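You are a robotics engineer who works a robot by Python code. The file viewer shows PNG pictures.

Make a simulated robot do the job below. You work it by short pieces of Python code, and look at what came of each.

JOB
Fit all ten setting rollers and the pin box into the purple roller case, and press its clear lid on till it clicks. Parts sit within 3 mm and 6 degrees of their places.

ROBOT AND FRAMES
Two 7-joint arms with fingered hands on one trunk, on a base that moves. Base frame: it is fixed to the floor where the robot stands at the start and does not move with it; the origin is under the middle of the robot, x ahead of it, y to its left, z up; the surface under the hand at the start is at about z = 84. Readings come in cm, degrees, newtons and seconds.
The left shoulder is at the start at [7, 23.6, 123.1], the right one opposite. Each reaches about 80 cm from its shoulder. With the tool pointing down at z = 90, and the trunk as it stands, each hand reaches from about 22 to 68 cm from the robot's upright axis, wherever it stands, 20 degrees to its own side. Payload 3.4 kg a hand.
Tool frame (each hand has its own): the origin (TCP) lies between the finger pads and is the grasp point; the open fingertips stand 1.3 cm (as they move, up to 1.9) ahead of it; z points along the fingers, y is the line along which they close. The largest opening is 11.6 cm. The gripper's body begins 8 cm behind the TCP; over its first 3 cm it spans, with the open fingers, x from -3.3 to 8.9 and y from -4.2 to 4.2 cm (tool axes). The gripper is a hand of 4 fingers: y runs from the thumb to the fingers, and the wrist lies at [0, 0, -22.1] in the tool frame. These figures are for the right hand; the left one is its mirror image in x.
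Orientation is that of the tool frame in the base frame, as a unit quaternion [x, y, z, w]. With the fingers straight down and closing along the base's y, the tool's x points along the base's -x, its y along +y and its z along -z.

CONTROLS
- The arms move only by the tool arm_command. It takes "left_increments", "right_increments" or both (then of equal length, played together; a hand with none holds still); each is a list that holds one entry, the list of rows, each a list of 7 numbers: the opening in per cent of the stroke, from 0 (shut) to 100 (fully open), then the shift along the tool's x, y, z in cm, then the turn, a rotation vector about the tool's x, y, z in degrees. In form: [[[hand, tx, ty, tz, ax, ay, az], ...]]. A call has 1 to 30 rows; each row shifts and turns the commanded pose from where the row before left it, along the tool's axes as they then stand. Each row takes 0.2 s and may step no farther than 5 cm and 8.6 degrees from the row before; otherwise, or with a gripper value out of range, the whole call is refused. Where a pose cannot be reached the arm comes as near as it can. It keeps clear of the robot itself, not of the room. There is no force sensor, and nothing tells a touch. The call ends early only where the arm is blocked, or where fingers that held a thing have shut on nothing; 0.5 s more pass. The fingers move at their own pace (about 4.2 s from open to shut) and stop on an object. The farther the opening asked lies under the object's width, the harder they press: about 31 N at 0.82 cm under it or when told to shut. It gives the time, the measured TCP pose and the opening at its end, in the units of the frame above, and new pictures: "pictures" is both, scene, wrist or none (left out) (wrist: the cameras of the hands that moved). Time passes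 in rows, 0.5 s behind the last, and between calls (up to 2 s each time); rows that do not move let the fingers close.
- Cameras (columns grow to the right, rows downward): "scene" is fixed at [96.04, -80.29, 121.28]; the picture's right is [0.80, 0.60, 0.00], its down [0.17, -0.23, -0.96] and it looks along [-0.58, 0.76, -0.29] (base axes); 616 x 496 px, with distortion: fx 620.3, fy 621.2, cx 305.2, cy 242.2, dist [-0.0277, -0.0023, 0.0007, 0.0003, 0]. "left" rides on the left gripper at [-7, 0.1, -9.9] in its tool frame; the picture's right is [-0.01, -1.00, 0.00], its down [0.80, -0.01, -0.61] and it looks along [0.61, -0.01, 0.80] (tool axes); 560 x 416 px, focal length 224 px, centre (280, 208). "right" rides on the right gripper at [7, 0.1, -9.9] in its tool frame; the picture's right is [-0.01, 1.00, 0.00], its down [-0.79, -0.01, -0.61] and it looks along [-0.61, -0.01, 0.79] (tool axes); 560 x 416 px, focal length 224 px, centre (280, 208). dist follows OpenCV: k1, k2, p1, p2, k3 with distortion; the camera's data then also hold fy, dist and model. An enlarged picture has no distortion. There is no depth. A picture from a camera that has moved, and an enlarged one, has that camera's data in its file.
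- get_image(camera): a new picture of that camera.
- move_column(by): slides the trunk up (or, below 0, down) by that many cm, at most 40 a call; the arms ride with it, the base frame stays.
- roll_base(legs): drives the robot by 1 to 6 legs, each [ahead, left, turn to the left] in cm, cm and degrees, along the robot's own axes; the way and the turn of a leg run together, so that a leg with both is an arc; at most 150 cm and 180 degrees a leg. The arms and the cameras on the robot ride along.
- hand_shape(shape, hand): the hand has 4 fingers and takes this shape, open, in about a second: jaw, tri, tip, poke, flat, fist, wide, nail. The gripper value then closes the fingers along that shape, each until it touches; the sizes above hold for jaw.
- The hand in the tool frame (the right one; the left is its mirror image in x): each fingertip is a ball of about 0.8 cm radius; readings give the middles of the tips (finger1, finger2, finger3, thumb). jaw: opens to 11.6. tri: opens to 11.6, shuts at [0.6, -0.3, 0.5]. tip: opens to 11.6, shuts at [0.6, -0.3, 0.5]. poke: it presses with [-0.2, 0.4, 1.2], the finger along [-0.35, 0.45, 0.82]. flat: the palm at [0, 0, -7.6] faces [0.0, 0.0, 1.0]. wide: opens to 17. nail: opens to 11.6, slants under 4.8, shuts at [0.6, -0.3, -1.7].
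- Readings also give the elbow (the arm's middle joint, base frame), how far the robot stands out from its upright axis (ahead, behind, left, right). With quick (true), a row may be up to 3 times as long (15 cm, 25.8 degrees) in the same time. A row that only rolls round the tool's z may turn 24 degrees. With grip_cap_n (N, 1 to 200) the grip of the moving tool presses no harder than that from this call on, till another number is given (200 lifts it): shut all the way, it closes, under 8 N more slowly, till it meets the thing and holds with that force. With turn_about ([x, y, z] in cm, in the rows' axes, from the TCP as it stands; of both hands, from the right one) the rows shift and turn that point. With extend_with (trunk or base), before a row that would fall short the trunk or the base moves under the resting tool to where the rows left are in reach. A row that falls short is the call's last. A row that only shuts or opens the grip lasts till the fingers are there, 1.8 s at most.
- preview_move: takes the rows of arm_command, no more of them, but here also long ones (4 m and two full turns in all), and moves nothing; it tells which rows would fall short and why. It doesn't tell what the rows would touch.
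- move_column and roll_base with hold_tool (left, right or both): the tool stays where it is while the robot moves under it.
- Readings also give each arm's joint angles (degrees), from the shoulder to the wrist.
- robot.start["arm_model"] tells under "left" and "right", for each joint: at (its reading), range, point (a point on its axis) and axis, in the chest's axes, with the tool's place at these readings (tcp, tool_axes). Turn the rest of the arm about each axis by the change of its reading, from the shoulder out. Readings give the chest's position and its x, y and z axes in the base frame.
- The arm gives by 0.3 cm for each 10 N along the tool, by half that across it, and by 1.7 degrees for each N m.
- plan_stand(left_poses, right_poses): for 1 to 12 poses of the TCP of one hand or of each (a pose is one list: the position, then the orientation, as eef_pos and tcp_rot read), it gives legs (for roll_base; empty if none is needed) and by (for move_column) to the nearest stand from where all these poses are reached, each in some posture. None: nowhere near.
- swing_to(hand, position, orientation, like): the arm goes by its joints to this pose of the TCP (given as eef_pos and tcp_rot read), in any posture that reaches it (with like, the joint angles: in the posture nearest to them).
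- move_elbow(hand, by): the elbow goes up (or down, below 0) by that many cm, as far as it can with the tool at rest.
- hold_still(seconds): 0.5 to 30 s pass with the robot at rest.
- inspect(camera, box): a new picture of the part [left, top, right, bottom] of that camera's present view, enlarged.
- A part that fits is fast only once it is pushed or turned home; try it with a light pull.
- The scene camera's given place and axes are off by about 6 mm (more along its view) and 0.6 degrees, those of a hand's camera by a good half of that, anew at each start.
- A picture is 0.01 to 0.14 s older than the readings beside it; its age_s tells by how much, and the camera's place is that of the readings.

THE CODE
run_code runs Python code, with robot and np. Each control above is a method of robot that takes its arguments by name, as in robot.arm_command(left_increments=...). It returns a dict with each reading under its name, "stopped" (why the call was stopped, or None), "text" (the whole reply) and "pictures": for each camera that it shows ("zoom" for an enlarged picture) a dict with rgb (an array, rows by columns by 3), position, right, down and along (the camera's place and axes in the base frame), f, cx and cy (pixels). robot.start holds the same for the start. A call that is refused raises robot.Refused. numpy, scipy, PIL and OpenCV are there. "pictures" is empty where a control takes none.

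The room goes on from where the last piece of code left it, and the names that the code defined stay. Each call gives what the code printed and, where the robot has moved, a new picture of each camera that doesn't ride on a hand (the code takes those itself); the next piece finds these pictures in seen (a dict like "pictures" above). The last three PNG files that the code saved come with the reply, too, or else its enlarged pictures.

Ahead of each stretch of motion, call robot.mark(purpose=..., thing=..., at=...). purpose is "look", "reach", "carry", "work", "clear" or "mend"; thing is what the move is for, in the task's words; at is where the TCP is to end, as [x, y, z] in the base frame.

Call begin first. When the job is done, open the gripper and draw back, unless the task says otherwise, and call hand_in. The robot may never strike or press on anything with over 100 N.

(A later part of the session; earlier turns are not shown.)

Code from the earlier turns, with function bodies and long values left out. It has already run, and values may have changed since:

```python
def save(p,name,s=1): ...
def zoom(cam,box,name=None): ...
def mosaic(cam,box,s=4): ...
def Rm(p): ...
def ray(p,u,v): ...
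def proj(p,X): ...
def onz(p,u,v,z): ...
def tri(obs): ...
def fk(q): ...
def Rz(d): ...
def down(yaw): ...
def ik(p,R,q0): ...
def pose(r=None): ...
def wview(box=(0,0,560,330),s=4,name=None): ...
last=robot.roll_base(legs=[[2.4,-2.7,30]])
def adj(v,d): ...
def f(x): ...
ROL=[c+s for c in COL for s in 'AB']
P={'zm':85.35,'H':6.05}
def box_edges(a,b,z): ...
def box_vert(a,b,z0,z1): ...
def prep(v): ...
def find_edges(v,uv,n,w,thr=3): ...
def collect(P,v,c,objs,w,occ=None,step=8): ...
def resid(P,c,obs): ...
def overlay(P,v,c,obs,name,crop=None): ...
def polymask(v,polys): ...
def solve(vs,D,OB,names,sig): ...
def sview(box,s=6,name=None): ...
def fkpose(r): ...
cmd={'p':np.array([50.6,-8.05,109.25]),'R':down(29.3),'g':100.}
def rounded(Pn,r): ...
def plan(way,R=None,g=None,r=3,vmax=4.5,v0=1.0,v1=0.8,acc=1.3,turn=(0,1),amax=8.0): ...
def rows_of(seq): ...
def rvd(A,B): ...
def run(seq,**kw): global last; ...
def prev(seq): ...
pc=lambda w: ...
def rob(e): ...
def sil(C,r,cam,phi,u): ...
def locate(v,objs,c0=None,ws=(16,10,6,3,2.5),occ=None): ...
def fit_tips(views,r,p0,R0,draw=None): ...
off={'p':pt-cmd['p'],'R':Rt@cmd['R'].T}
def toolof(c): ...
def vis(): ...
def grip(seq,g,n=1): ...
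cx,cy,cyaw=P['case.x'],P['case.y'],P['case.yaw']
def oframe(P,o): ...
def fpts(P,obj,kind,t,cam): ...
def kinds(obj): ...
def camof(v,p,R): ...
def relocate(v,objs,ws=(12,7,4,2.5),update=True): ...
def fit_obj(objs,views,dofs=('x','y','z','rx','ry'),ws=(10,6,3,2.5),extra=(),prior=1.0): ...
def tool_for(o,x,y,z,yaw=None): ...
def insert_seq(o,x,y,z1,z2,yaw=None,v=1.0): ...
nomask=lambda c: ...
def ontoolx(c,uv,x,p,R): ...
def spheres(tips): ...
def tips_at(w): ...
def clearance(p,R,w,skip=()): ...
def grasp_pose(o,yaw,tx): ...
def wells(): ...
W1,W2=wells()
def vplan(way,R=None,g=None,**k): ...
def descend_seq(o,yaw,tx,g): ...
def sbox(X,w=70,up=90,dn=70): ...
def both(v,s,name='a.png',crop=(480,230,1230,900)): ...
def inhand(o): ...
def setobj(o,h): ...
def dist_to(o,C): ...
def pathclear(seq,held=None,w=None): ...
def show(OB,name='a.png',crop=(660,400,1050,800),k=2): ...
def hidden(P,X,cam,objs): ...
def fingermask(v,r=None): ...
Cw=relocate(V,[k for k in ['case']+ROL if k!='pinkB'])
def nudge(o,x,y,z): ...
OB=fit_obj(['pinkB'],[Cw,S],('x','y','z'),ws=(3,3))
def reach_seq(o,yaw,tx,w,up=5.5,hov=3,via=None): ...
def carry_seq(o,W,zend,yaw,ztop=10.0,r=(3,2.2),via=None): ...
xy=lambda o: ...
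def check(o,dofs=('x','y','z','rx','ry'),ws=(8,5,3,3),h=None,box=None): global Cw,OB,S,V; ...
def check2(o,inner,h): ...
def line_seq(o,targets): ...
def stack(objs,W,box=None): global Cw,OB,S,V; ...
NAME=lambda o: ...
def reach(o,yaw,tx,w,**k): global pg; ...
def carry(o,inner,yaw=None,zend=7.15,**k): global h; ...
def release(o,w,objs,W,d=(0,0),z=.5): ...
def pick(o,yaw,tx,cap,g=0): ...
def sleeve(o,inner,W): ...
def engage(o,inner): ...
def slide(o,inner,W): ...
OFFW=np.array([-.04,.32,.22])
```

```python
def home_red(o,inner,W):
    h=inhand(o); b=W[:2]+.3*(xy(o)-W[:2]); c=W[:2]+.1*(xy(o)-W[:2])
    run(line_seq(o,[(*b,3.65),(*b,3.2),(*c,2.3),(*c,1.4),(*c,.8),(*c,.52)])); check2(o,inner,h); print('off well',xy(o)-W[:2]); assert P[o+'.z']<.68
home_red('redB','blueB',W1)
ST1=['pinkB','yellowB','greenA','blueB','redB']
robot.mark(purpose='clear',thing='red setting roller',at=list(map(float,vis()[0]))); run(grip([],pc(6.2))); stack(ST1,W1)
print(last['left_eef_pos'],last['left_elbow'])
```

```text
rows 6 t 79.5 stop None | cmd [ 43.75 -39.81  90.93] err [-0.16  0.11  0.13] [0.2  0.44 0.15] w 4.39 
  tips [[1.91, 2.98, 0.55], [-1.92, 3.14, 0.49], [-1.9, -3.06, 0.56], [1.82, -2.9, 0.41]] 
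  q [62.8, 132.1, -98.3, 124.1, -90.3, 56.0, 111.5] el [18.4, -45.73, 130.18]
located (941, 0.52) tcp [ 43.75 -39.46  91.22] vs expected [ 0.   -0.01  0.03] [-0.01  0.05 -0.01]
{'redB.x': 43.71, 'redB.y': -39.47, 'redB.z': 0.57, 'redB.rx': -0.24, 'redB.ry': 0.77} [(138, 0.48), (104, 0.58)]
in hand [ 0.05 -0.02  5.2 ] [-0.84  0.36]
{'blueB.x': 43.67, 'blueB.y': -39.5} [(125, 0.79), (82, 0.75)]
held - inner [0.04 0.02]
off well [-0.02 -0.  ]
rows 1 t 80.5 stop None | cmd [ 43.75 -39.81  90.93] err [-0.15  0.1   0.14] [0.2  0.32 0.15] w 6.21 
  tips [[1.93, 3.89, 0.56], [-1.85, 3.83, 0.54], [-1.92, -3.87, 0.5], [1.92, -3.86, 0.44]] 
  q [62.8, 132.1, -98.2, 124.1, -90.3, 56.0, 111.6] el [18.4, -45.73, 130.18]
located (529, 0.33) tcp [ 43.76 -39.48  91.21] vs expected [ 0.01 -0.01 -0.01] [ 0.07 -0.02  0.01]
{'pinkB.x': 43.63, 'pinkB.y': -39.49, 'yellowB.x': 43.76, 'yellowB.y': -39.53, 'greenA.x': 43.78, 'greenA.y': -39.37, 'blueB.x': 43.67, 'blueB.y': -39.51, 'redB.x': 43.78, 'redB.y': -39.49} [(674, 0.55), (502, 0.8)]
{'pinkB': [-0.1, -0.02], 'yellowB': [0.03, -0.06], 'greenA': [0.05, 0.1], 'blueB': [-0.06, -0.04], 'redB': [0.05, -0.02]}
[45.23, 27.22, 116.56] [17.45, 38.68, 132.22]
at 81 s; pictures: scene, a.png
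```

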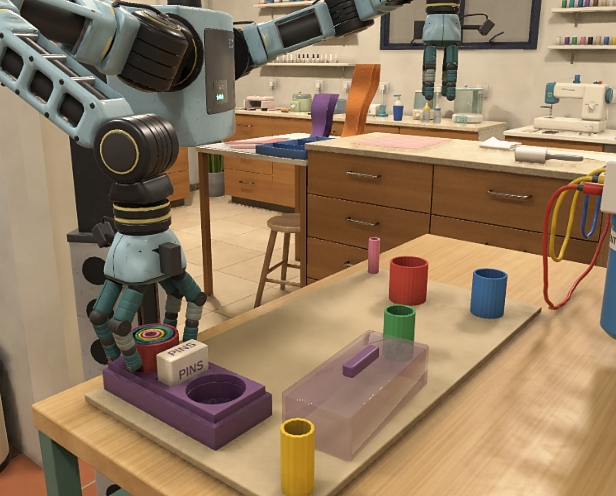

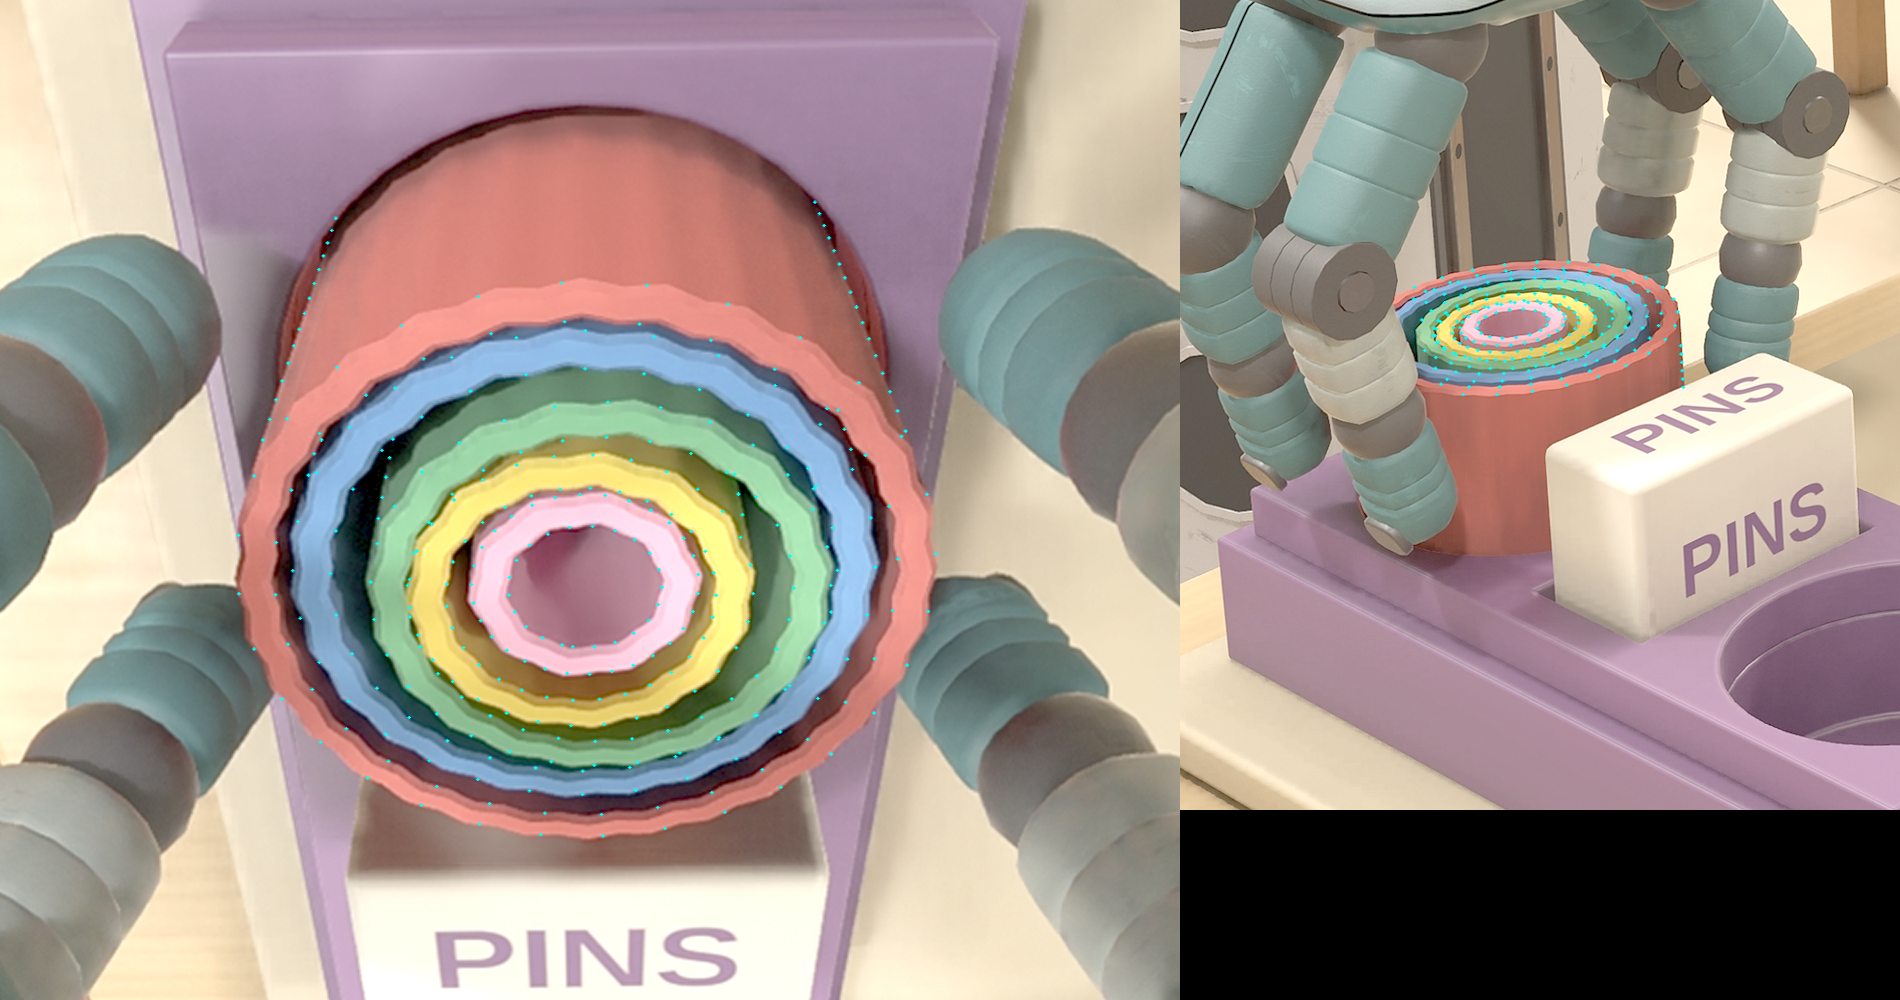

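```python
pg,Rg=grasp_pose('pinkA',35,1.85); p0,_=vis(); g0=cmd['g']; ex=np.array([.15,.28,-.08])
seq=vplan([p0+[0,0,5],[49,-18,96.2],pg+ex+[0,0,5],pg+ex+[0,0,3]],Rg,lambda s:g0 if s<4 else pc(3.7),r=[2.2,12,2.5],turn=(.1,.9),v0=.8)
print(pathclear(seq)); t=prev(seq+[(pg+ex-off['p'],seq[-1][1],seq[-1][2])]); print(t); assert t.startswith('every')
robot.mark(purpose='reach',thing='pink setting roller',at=list(map(float,pg))); run(seq)
off['p']=off['p']-ex
V=wview((0,0,560,330),3,'b.png'); S=sview(sbox(pg,60,70,65),6,'c.png'); Cw=relocate(V,ROL,ws=(16,10,6,3,2.5)); print(inhand('pinkA')[0])
C,rad=fit_tips([(V,Cw,[0,1,2,3]),(S,S,[0,1,2,3])],last,*vis()); print((C-vis()[0])@vis()[1])
```

```text
['redB 0.5', 'redB 0.7', 'blueB 2.6', 'blueB 2.8', 'redB 4.3', 'redB 8.0', 'lid 11.1', 'greenB 10.2', 'greenB 9.6', 'redA 7.1', 'redA 5.0', 'redA 4.0', 'redA 3.5', 'pinkA 2.8', 'pinkA 2.5', 'pinkA 1.8', 'pinkA 1.3']
every row is in reach
right fingertips at the last pose, as now bent (base frame): [[40.1, 14.3, 90.0], [43.2, 16.5, 90.0], [47.7, 10.1, 90.0], [44.6, 7.9, 90.1]]
rows 17 t 84.8 stop None | cmd [44.11 12.07 93.38] err [-0.2   0.18  0.19] [ 0.1   0.08 -0.03] w 3.8 
  tips [[1.89, 2.75, 0.38], [-1.92, 2.58, 0.4], [-1.87, -2.62, 0.34], [1.88, -2.71, 0.55]] 
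  q [67.8, 31.4, -78.4, 105.9, -108.7, 94.8, 156.2] el [46.65, -18.29, 114.16]
located (319, 0.34) tcp [44.01 12.16 93.75] vs expected [0.04 0.03 0.02] [-0.25 -0.32 -0.09]
[1.92 0.05 8.29]
[[ 1.91  2.63  0.34]
 [-1.87  2.63  0.5 ]
 [-1.98 -2.67  0.65]
 [ 1.75 -2.7   0.69]]
at 85 s; pictures: scene, b.png, c.png
```

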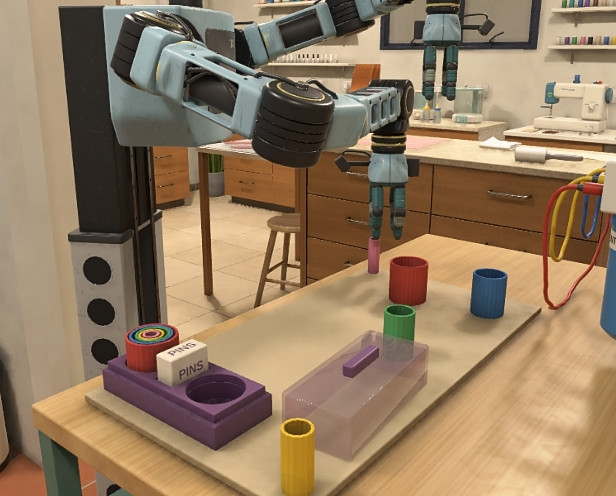

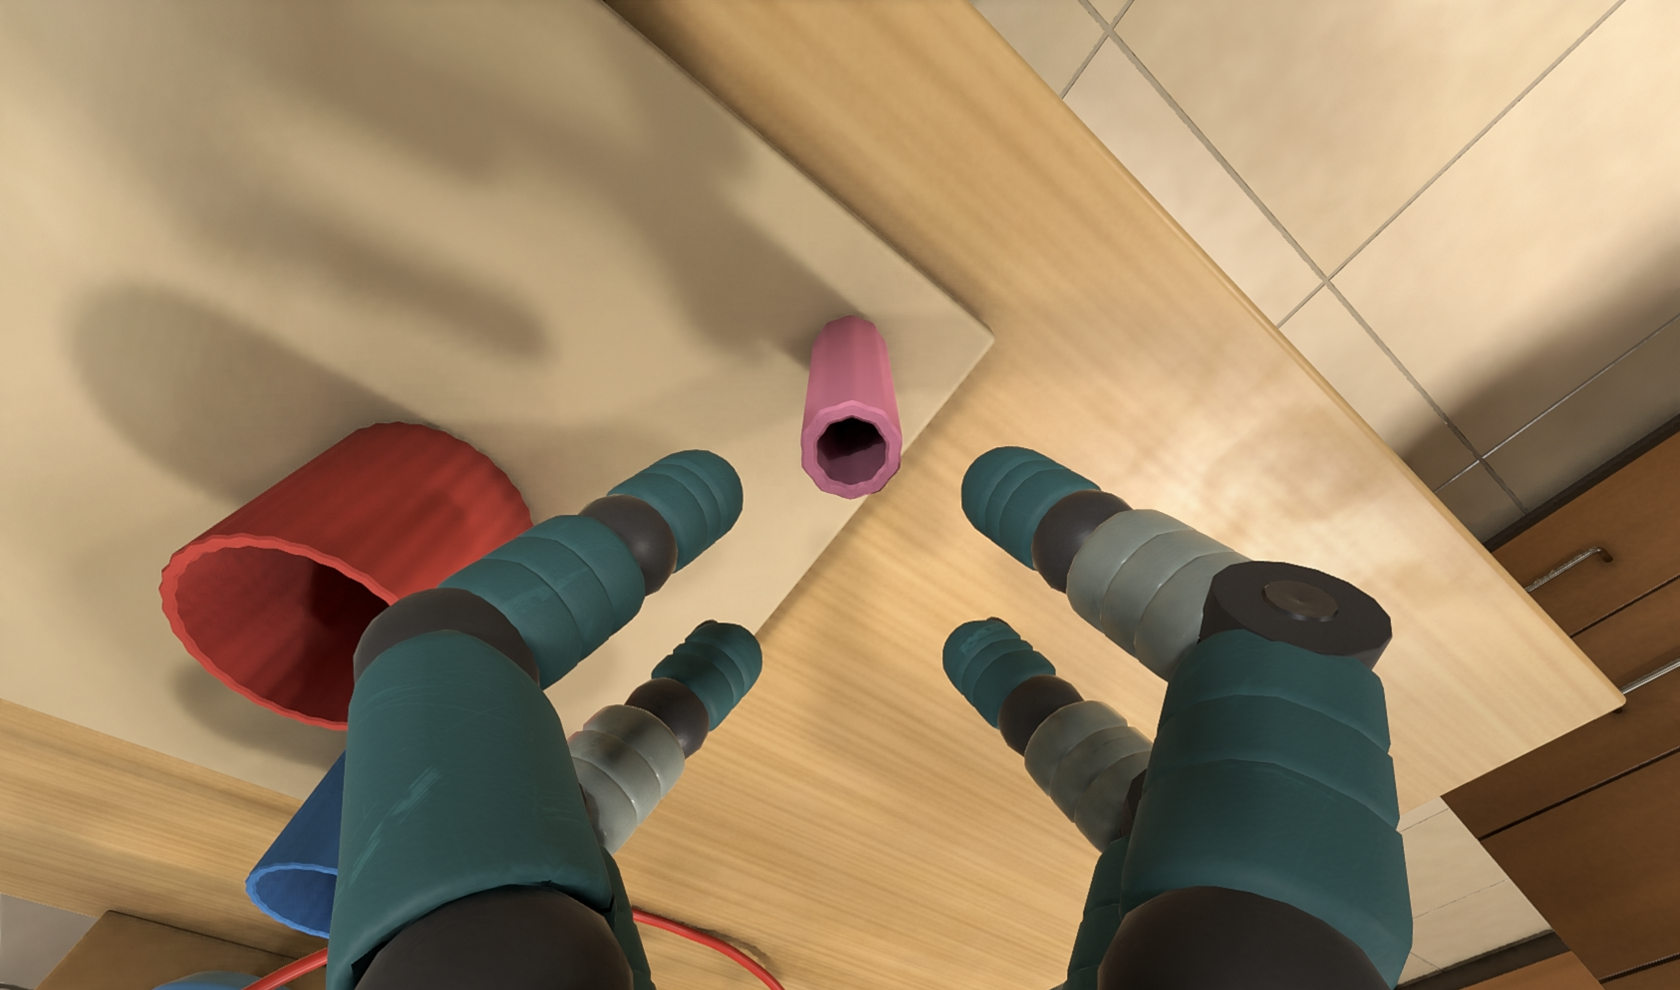

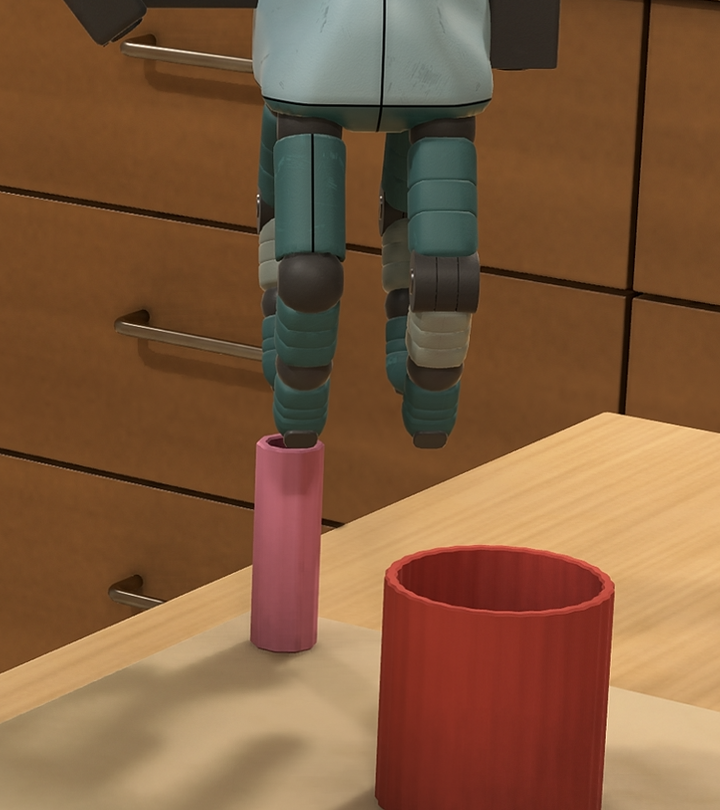

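```python
run(descend_seq('pinkA',35,1.86,pc(1.25)),grip_cap_n=3); check('pinkA')
```

```text
rows 5 t 86.9 stop None | cmd [44.08 12.04 90.36] err [-0.14  0.11  0.09] [ 0.1   0.08 -0.23] w 1.7 
  tips [[1.89, 1.57, 0.35], [-1.86, 1.29, 0.26], [-1.96, -1.33, 0.25], [1.78, -1.62, 0.4]] 
  q [65.0, 31.4, -80.3, 104.3, -111.6, 91.2, 155.1] el [46.3, -18.38, 113.03]
located (247, 0.28) tcp [43.96 12.12 90.76] vs expected [-0.02 -0.01  0.03] [ 0.26  0.11 -0.11]
{'pinkA.x': 42.46, 'pinkA.y': 11.02, 'pinkA.z': 0.09, 'pinkA.rx': -0.78, 'pinkA.ry': -0.31} [(176, 0.58), (87, 0.37)]
in hand [ 1.86 -0.07  5.21] [-0.25  1.09]
at 87 s; pictures: scene, a.png
```

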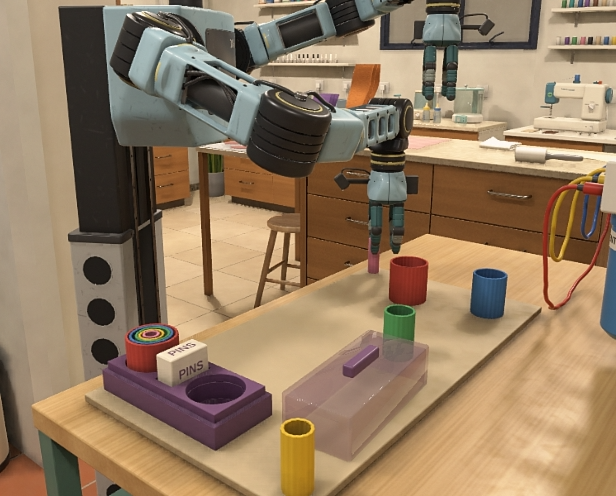

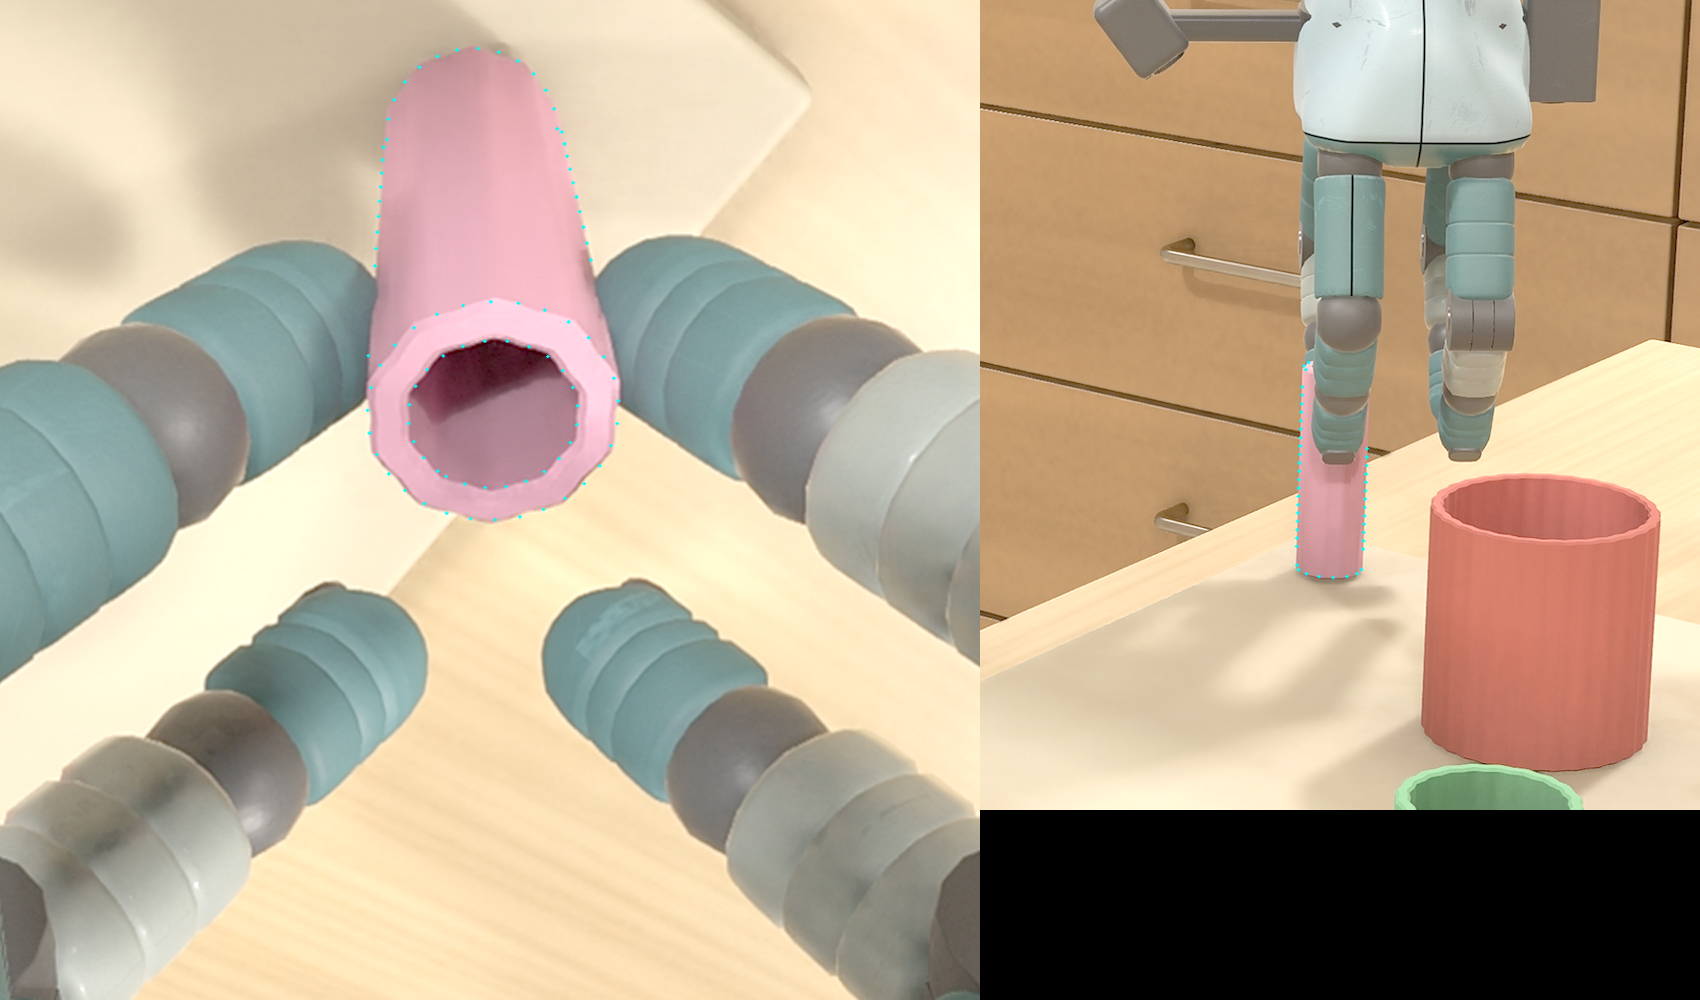

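```python
OFFW=np.array([-.1,.3,.24])
carry('pinkA',W2[:2],zend=1.5,ztop=7.5,r=(5,2.5))
```

```text
['redA 5.6', 'redA 6.5', 'redA 7.7', 'redA 6.9', 'redA 5.5', 'redA 5.5', 'redA 6.4', 'redA 8.3', 'greenB 9.6', 'greenB 8.9', 'greenB 8.9', 'lid 9.0', 'pin 7.9', 'pin 4.4', 'pin 2.3', 'pin 2.7', 'pin 2.8', 'case 2.7', 'case 2.2', 'case 2.0']
every row is in reach
right fingertips at the last pose, as 
rows 20 t 91.9 stop None | cmd [ 56.01 -40.02  91.92] err [-0.1   0.06  0.11] [0.15 0.12 0.12] w 1.49 
  tips [[1.89, 1.57, 0.35], [-1.89, 1.14, 0.33], [-1.81, -1.23, 0.26], [1.79, -1.55, 0.59]] 
  q [60.3, 111.0, -85.6, 100.0, -83.4, 65.1, 108.5] el [28.34, -45.03, 126.65]
located (323, 0.38) tcp [ 55.92 -39.72  92.22] vs expected [ 0.03  0.23 -0.1 ] [-0.14 -0.04  0.21]
{'pinkA.x': 54.07, 'pinkA.y': -39.61, 'pinkA.z': 1.5, 'pinkA.rx': 0.23, 'pinkA.ry': 0.13} [(173, 0.64), (56, 0.85)]
in hand [1.85 0.07 5.27] [-0.18 -0.37]
held - target [0.02 0.13]
at 92 s; pictures: scene, a.png
```

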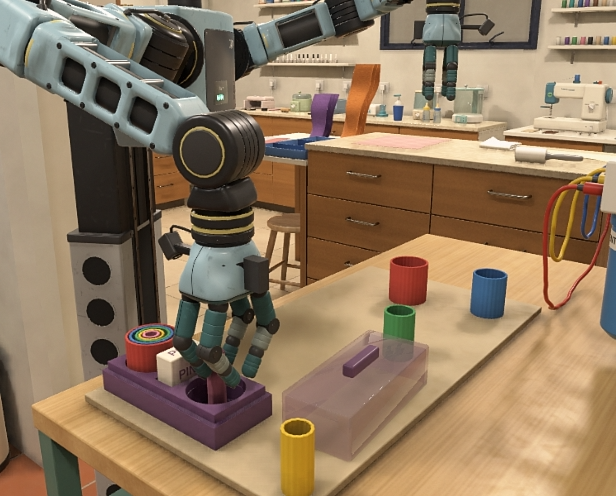

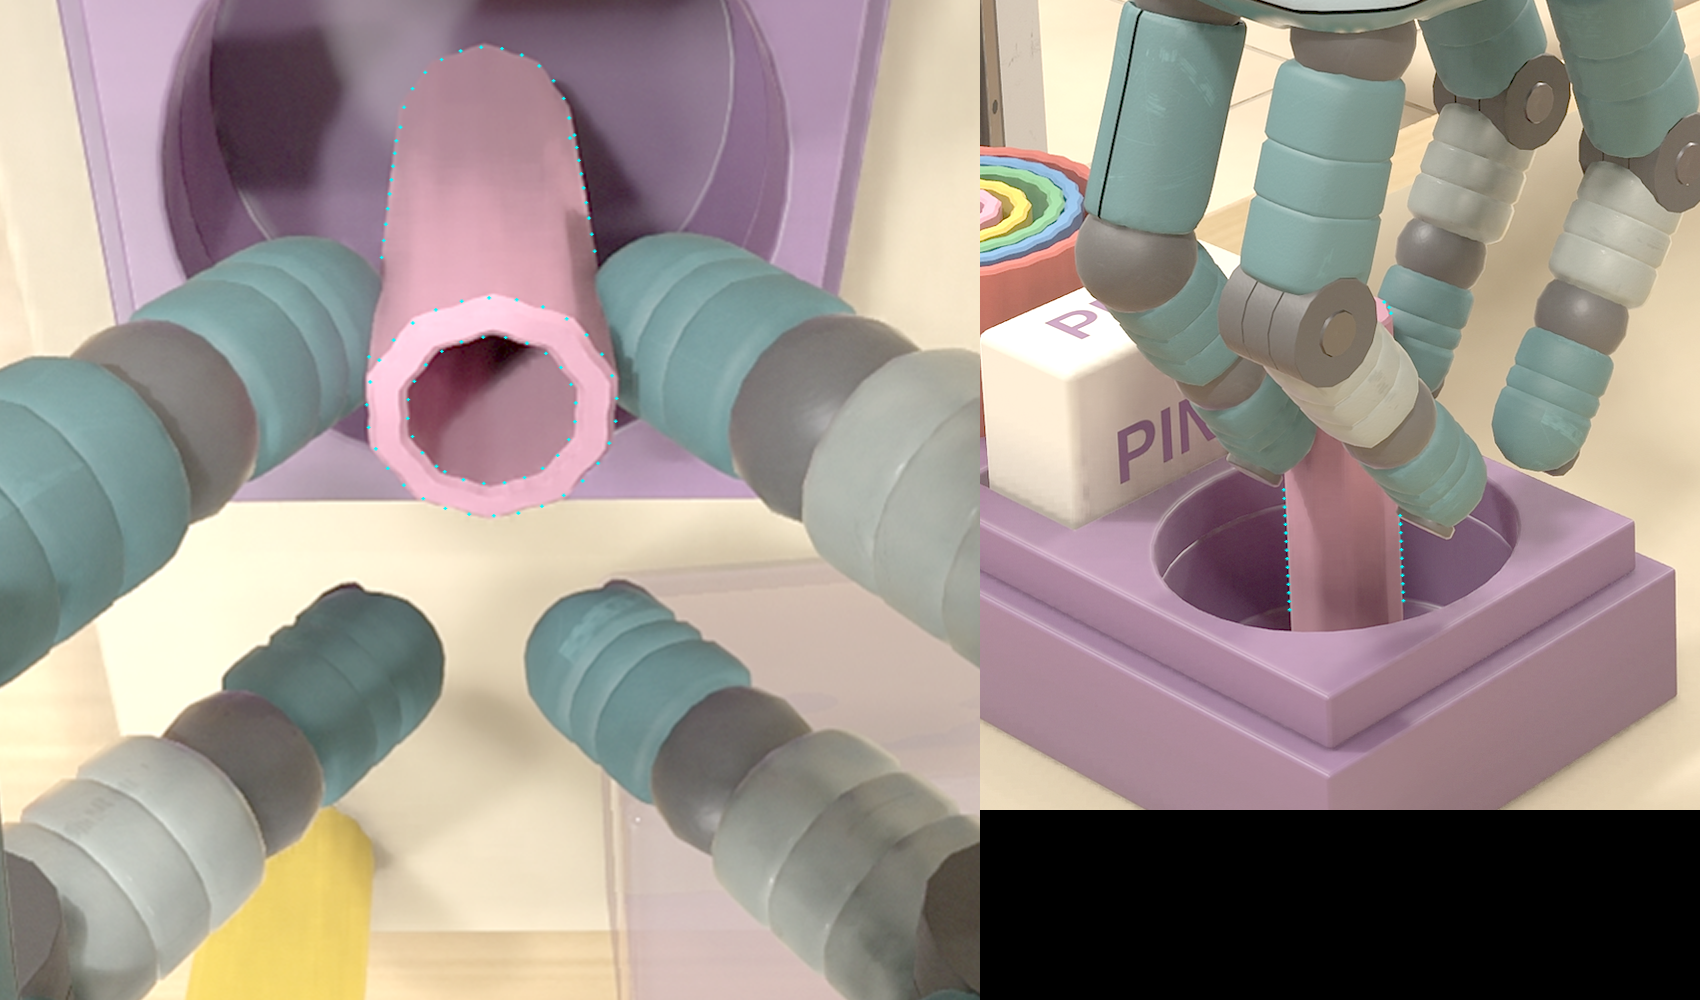

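```python
b=W2[:2]+[0,.04]; h=inhand('pinkA')
run(line_seq('pinkA',[(*b,1.15),(*b,.7),(*b,.44)])); check('pinkA',h=h); print(xy('pinkA')-W2[:2])
assert P['pinkA.z']<.62 and np.hypot(P['pinkA.rx'],P['pinkA.ry'])<3
robot.mark(purpose='clear',thing='pink setting roller',at=list(map(float,vis()[0]))); run(grip([],pc(3.2))); stack(['pinkA'],W2)
for yaw in(-10,0,10): print(yaw,clearance(*grasp_pose('yellowA',yaw,0),3.2))
```

```text
rows 3 t 92.8 stop None | cmd [ 56.   -40.12  90.86] err [-0.24  0.11  0.08] [0.15 0.12 0.12] w 1.49 
  tips [[1.89, 1.57, 0.35], [-1.89, 1.14, 0.33], [-1.81, -1.23, 0.26], [1.79, -1.55, 0.59]] 
  q [59.7, 110.3, -86.8, 99.3, -83.4, 63.2, 108.4] el [28.65, -45.31, 126.39]
located (347, 0.38) tcp [ 55.86 -39.78  91.2 ] vs expected [-0.04  0.03  0.04] [ 0.01  0.02 -0.02]
{'pinkA.x': 54.01, 'pinkA.y': -39.68, 'pinkA.z': 0.51, 'pinkA.rx': 0.2, 'pinkA.ry': 0.01} [(173, 0.62), (41, 0.88)]
in hand [1.86 0.07 5.23] [-0.04 -0.33]
[-0.05  0.07]
rows 1 t 94.0 stop None | cmd [ 56.   -40.12  90.86] err [-0.26  0.11  0.03] [0.15 0.12 0.12] w 3.18 
  tips [[1.9, 2.42, 0.45], [-1.94, 2.26, 0.52], [-1.84, -2.3, 0.43], [1.93, -2.32, 0.52]] 
  q [59.6, 110.3, -86.9, 99.3, -83.4, 63.1, 108.4] el [28.65, -45.31, 126.39]
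located (366, 0.37) tcp [ 55.82 -39.79  91.13] vs expected [-0.04 -0.01 -0.07] [-0.02  0.01  0.01]
{'pinkA.x': 53.98, 'pinkA.y': -39.68} [(188, 0.57), (71, 1.11)]
{'pinkA': [-0.07, 0.06]}
-10 [('yellowA', 0.75), ('lid', 1.79), ('case', 7.46), ('pinkA', 10.63)]
0 [('yellowA', 0.75), ('lid', 2.0), ('case', 7.53), ('pinkA', 10.03)]
10 [('yellowA', 0.75), ('lid', 1.93), ('case', 7.15), ('pinkA', 9.39)]
at 94 s; pictures: scene, a.png
```

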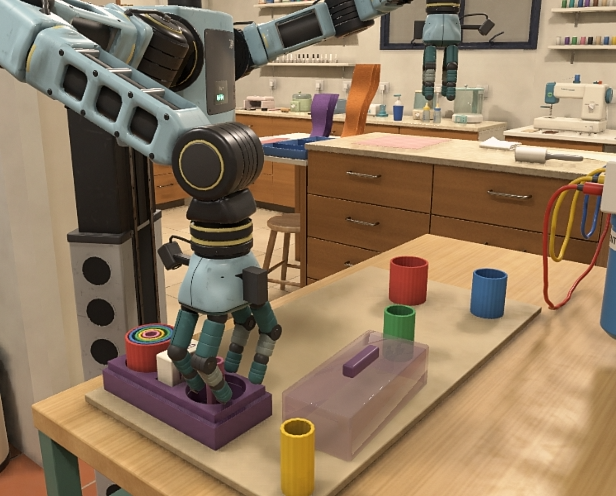

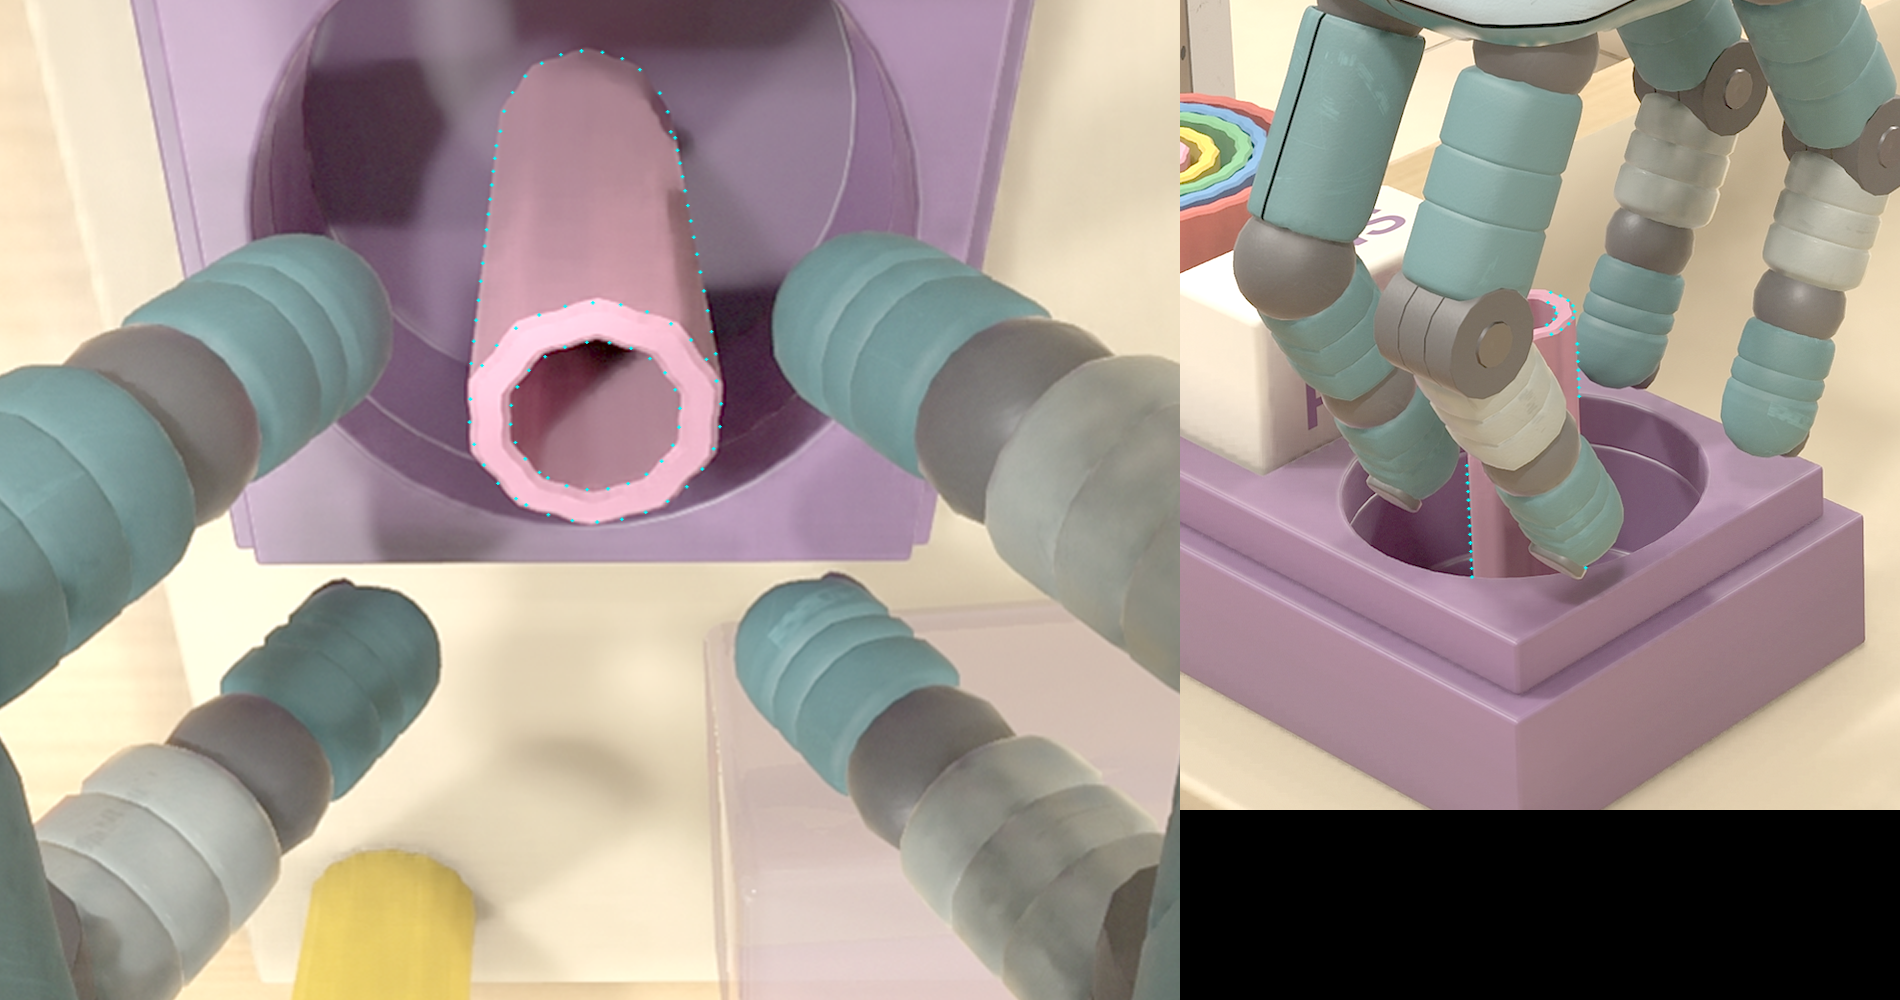

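```python
def check(o,dofs=('x','y','z','rx','ry'),ws=(8,5,3,3),h=None,box=None,loc=True):
    global V,S,Cw,OB
    if h: setobj(o,h)
    V=wview((0,0,560,330),3); S=sview(box or sbox(oframe(P,o)[0]+[0,0,3],60,70,65),6)
    if loc: Cw=relocate(V,[k for k in ['case']+ROL if k!=o or len(dofs)==2],ws=(16,10,6,3,2.5))
    else: Cw=camof(V,*vis()); Cw['fit']=(0,0)
    if h: setobj(o,h)
    OB=fit_obj([o],[Cw,S],dofs,ws=ws); show(OB,crop=(610,330,1100,830)); hh=inhand(o); print('in hand',hh[0],np.degrees(hh[1][:2,2]))
reach('yellowA',cyaw,0,3.2,up=4.8)
```

```text
['pinkA 0.5', 'pinkA 0.7', 'pinkA 2.5', 'yellowA 4.4', 'yellowA 3.0', 'yellowA 2.6', 'yellowA 1.9', 'yellowA 1.4'] [('yellowA', 0.75), ('lid', 1.97), ('case', 7.59), ('pinkA', 10.13)]
every row is in reach
right fingertips at the last pose, as now bent (base frame): [[65.9, -41.2, 90.1], [69.7, -41.4, 90.0], [69.6, -46.0, 90.1], [65.8, -46.0, 90.0]]
rows 8 t 96.2 stop None | cmd [ 67.97 -43.79  93.46] err [-0.45  0.12 -0.08] [-0.    0.1   0.32] w 3.22 
  tips [[1.9, 2.42, 0.45], [-1.88, 2.37, 0.54], [-1.88, -2.45, 0.36], [1.93, -2.32, 0.52]] 
  q [60.2, 86.8, -72.8, 58.4, -84.7, 78.3, 91.4] el [37.77, -40.55, 121.88]
located (176, 0.39) tcp [ 67.53 -43.43  93.72] vs expected [-0.27  0.04 -0.01] [-0.2   0.19 -0.05]
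{'yellowA.x': 67.79, 'yellowA.y': -43.46} [(194, 0.41), (188, 0.39)]
in hand [-0.29  0.    8.27] [ 0.18 -0.2 ]
at 96 s; pictures: scene, a.png
```

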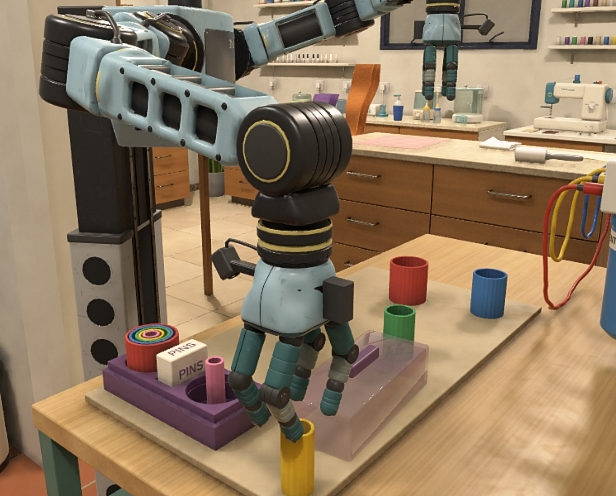

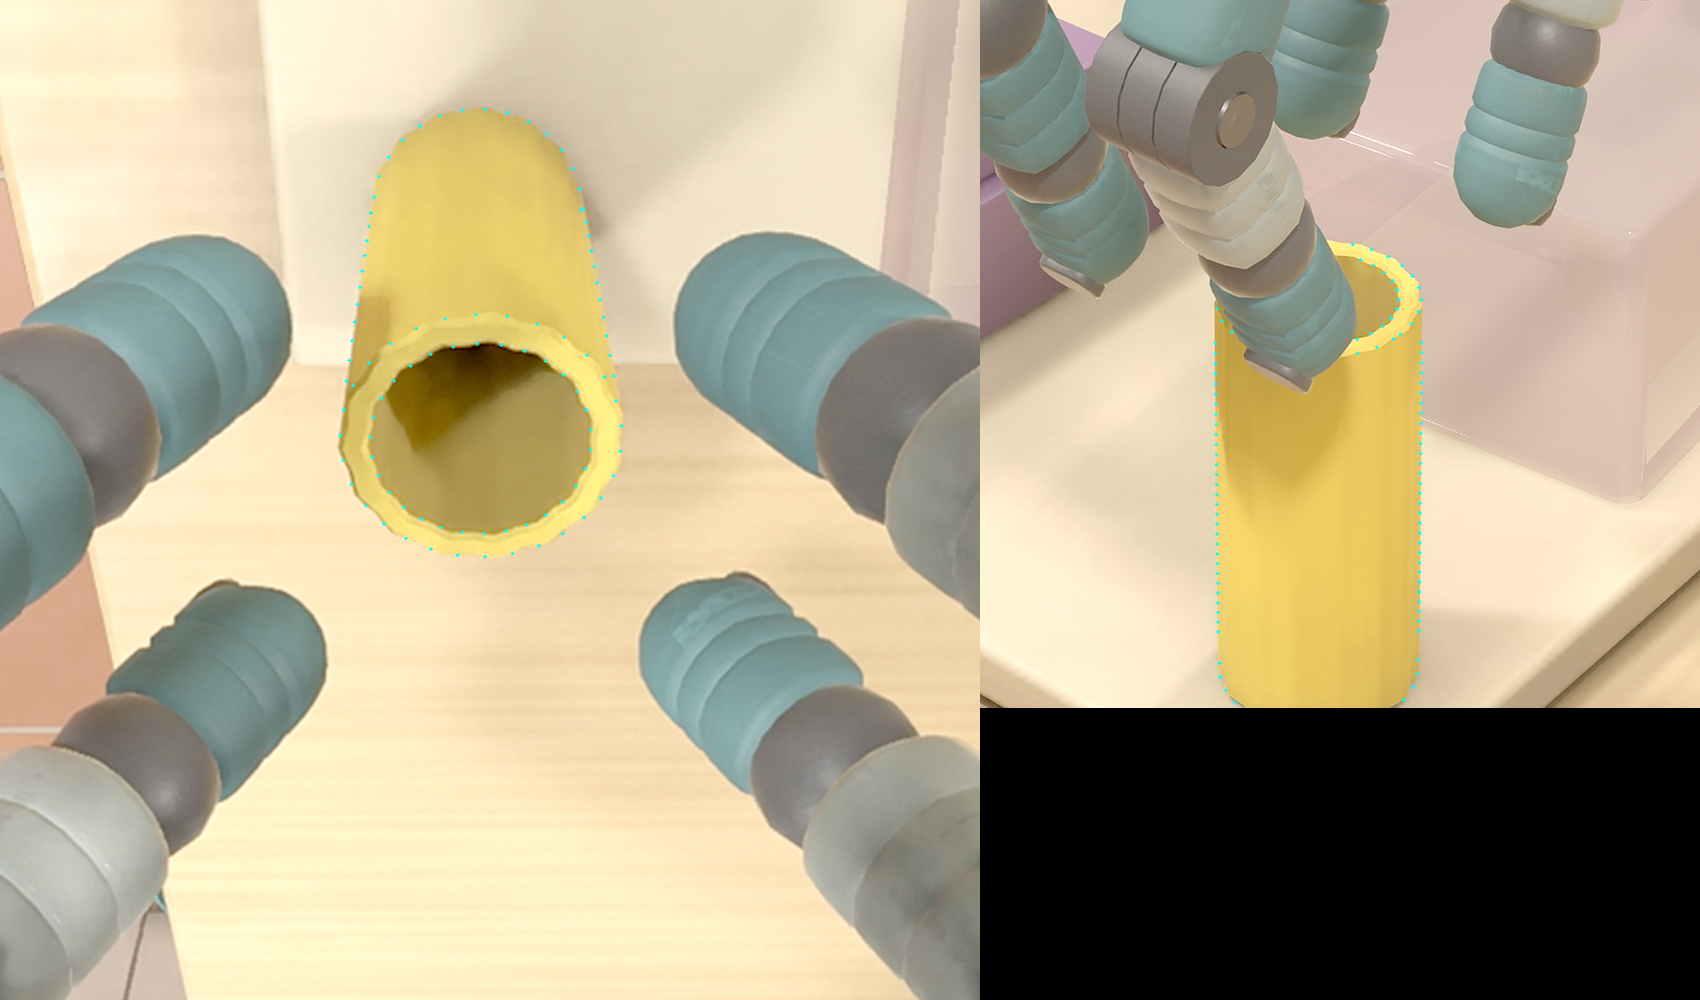

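```python
off['p'][0]=-.30
run(descend_seq('yellowA',cyaw,0,0),grip_cap_n=3); check('yellowA',loc=False)
```

```text
rows 5 t 99.5 stop None | cmd [ 68.09 -43.83  90.47] err [-0.01  0.2   0.01] [-0.2   0.29  0.27] w 0.32 
  tips [[1.8, 1.08, 0.46], [-1.91, 0.82, 0.38], [-1.95, -0.69, 0.4], [1.93, -0.93, 0.49]] 
  q [57.3, 83.7, -74.1, 54.4, -83.0, 74.3, 89.8] el [38.39, -39.87, 120.6]
{'yellowA.x': 67.88, 'yellowA.y': -43.39, 'yellowA.z': 0.01, 'yellowA.rx': 0.41, 'yellowA.ry': -1.08} [(141, 1.06), (122, 0.5)]
in hand [-0.08  0.07  5.26] [ 1.06 -0.44]
at 100 s; pictures: scene, a.png
```

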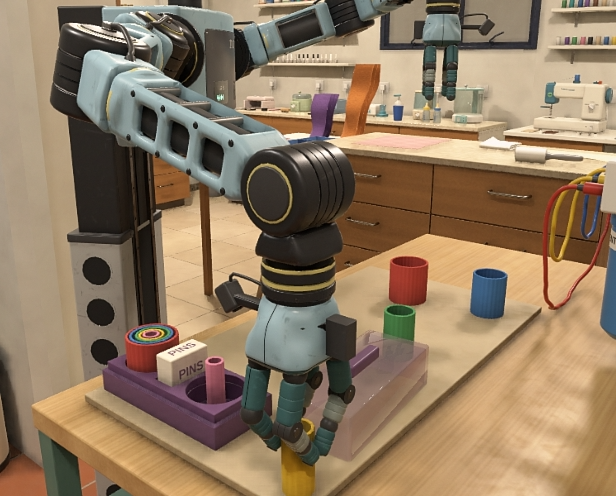

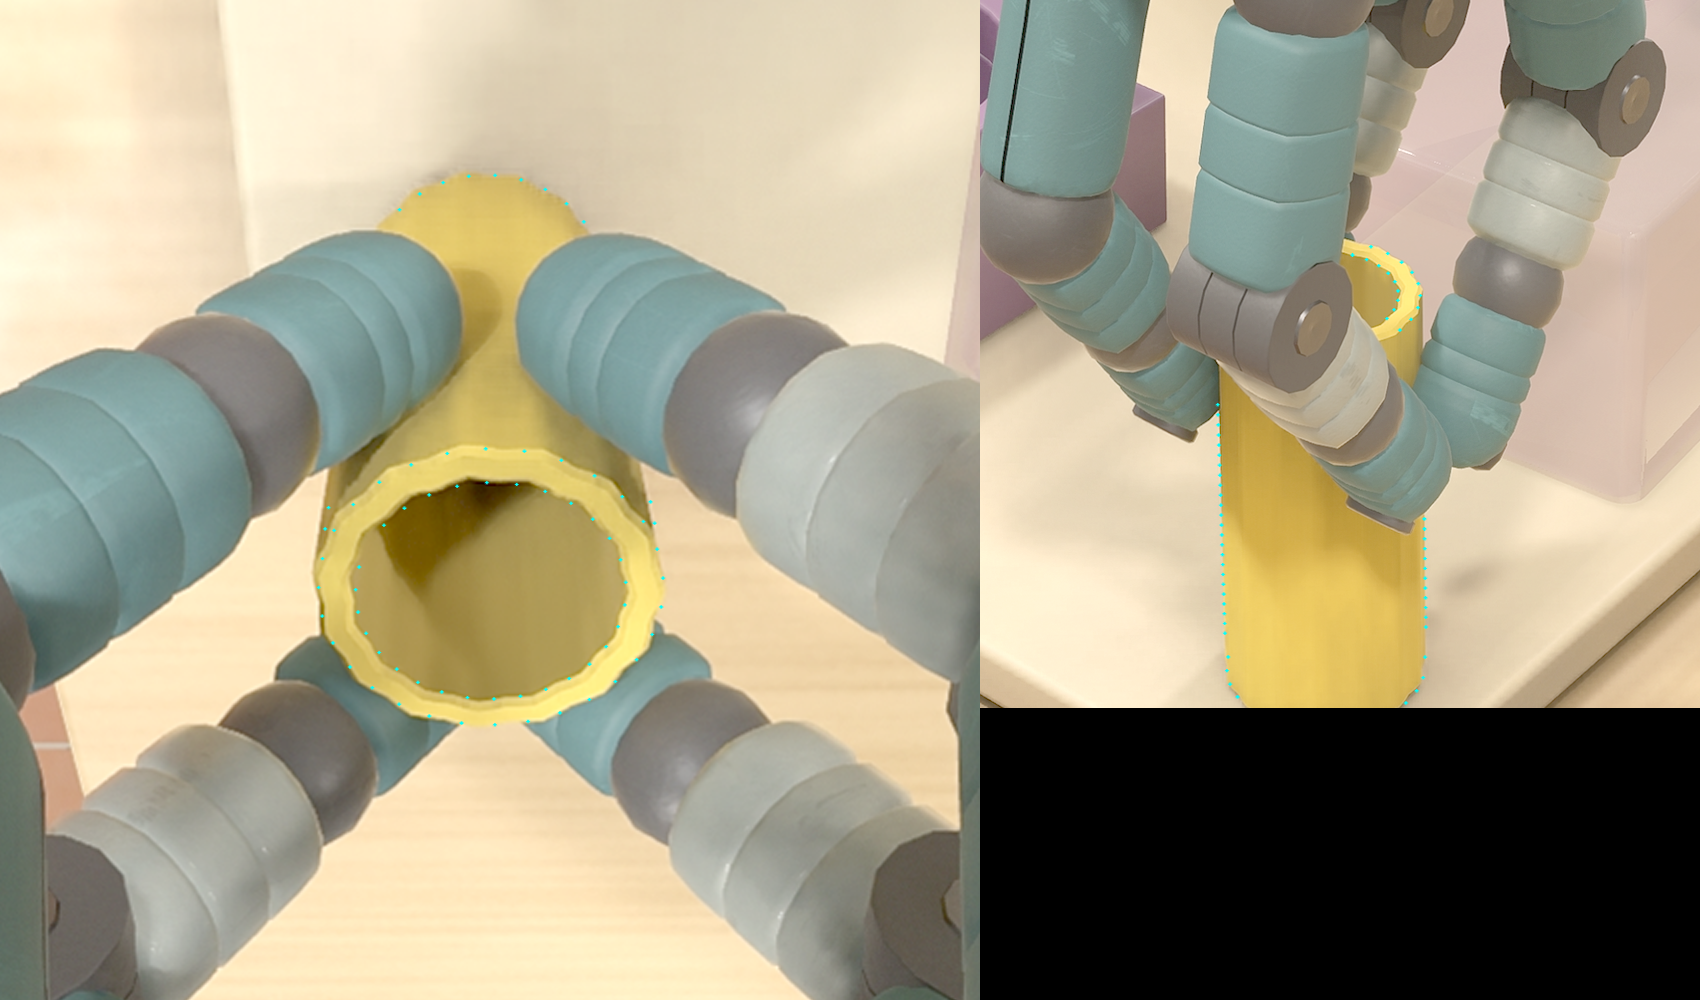

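```python
OB=fit_obj(['yellowA'],[Cw],ws=(4,3,3)); hh=inhand('yellowA'); print(hh[0],np.degrees(hh[1][:2,2]))
OFFW=np.array([-.08,.31,.24])
carry('yellowA','pinkA',r=(4,2.0))
```

```text
{'yellowA.x': 67.82, 'yellowA.y': -43.44, 'yellowA.z': 0.12, 'yellowA.rx': 0.12, 'yellowA.ry': -1.4} [(141, 0.72)]
[-0.03  0.02  5.16] [ 1.4  -0.16]
['lid 3.3', 'lid 4.2', 'lid 4.2', 'lid 5.7', 'lid 5.9', 'pinkA 4.6', 'pinkA 3.3', 'pinkA 2.3', 'pinkA 1.2', 'pinkA 0.7', 'pinkA 0.6']
every row is in reach
right fingertips at the last pose, as 
rows 11 t 102.1 stop None | cmd [ 54.04 -40.02  97.52] err [-0.19  0.06  0.05] [0.02 0.17 0.16] w 0.32 
  tips [[1.91, 1.04, 0.53], [-1.91, 0.82, 0.38], [-1.95, -0.69, 0.4], [1.93, -0.93, 0.49]] 
  q [67.5, 118.6, -82.7, 107.0, -83.2, 74.7, 108.7] el [24.69, -45.96, 127.52]
located (565, 0.5) tcp [ 53.86 -39.71  97.95] vs expected [ 0.12 -0.06  0.17] [-0.05 -0.11  0.19]
{'yellowA.x': 53.93, 'yellowA.y': -39.66, 'yellowA.z': 7.33, 'yellowA.rx': 0.43, 'yellowA.ry': -1.75} [(140, 0.67), (156, 0.46)]
in hand [-0.06  0.05  5.17] [ 1.62 -0.51]
{'pinkA.x': 53.99, 'pinkA.y': -39.69} [(42, 0.18), (97, 0.74)]
held - inner [-0.06  0.03]
at 102 s; pictures: scene, a.png
```

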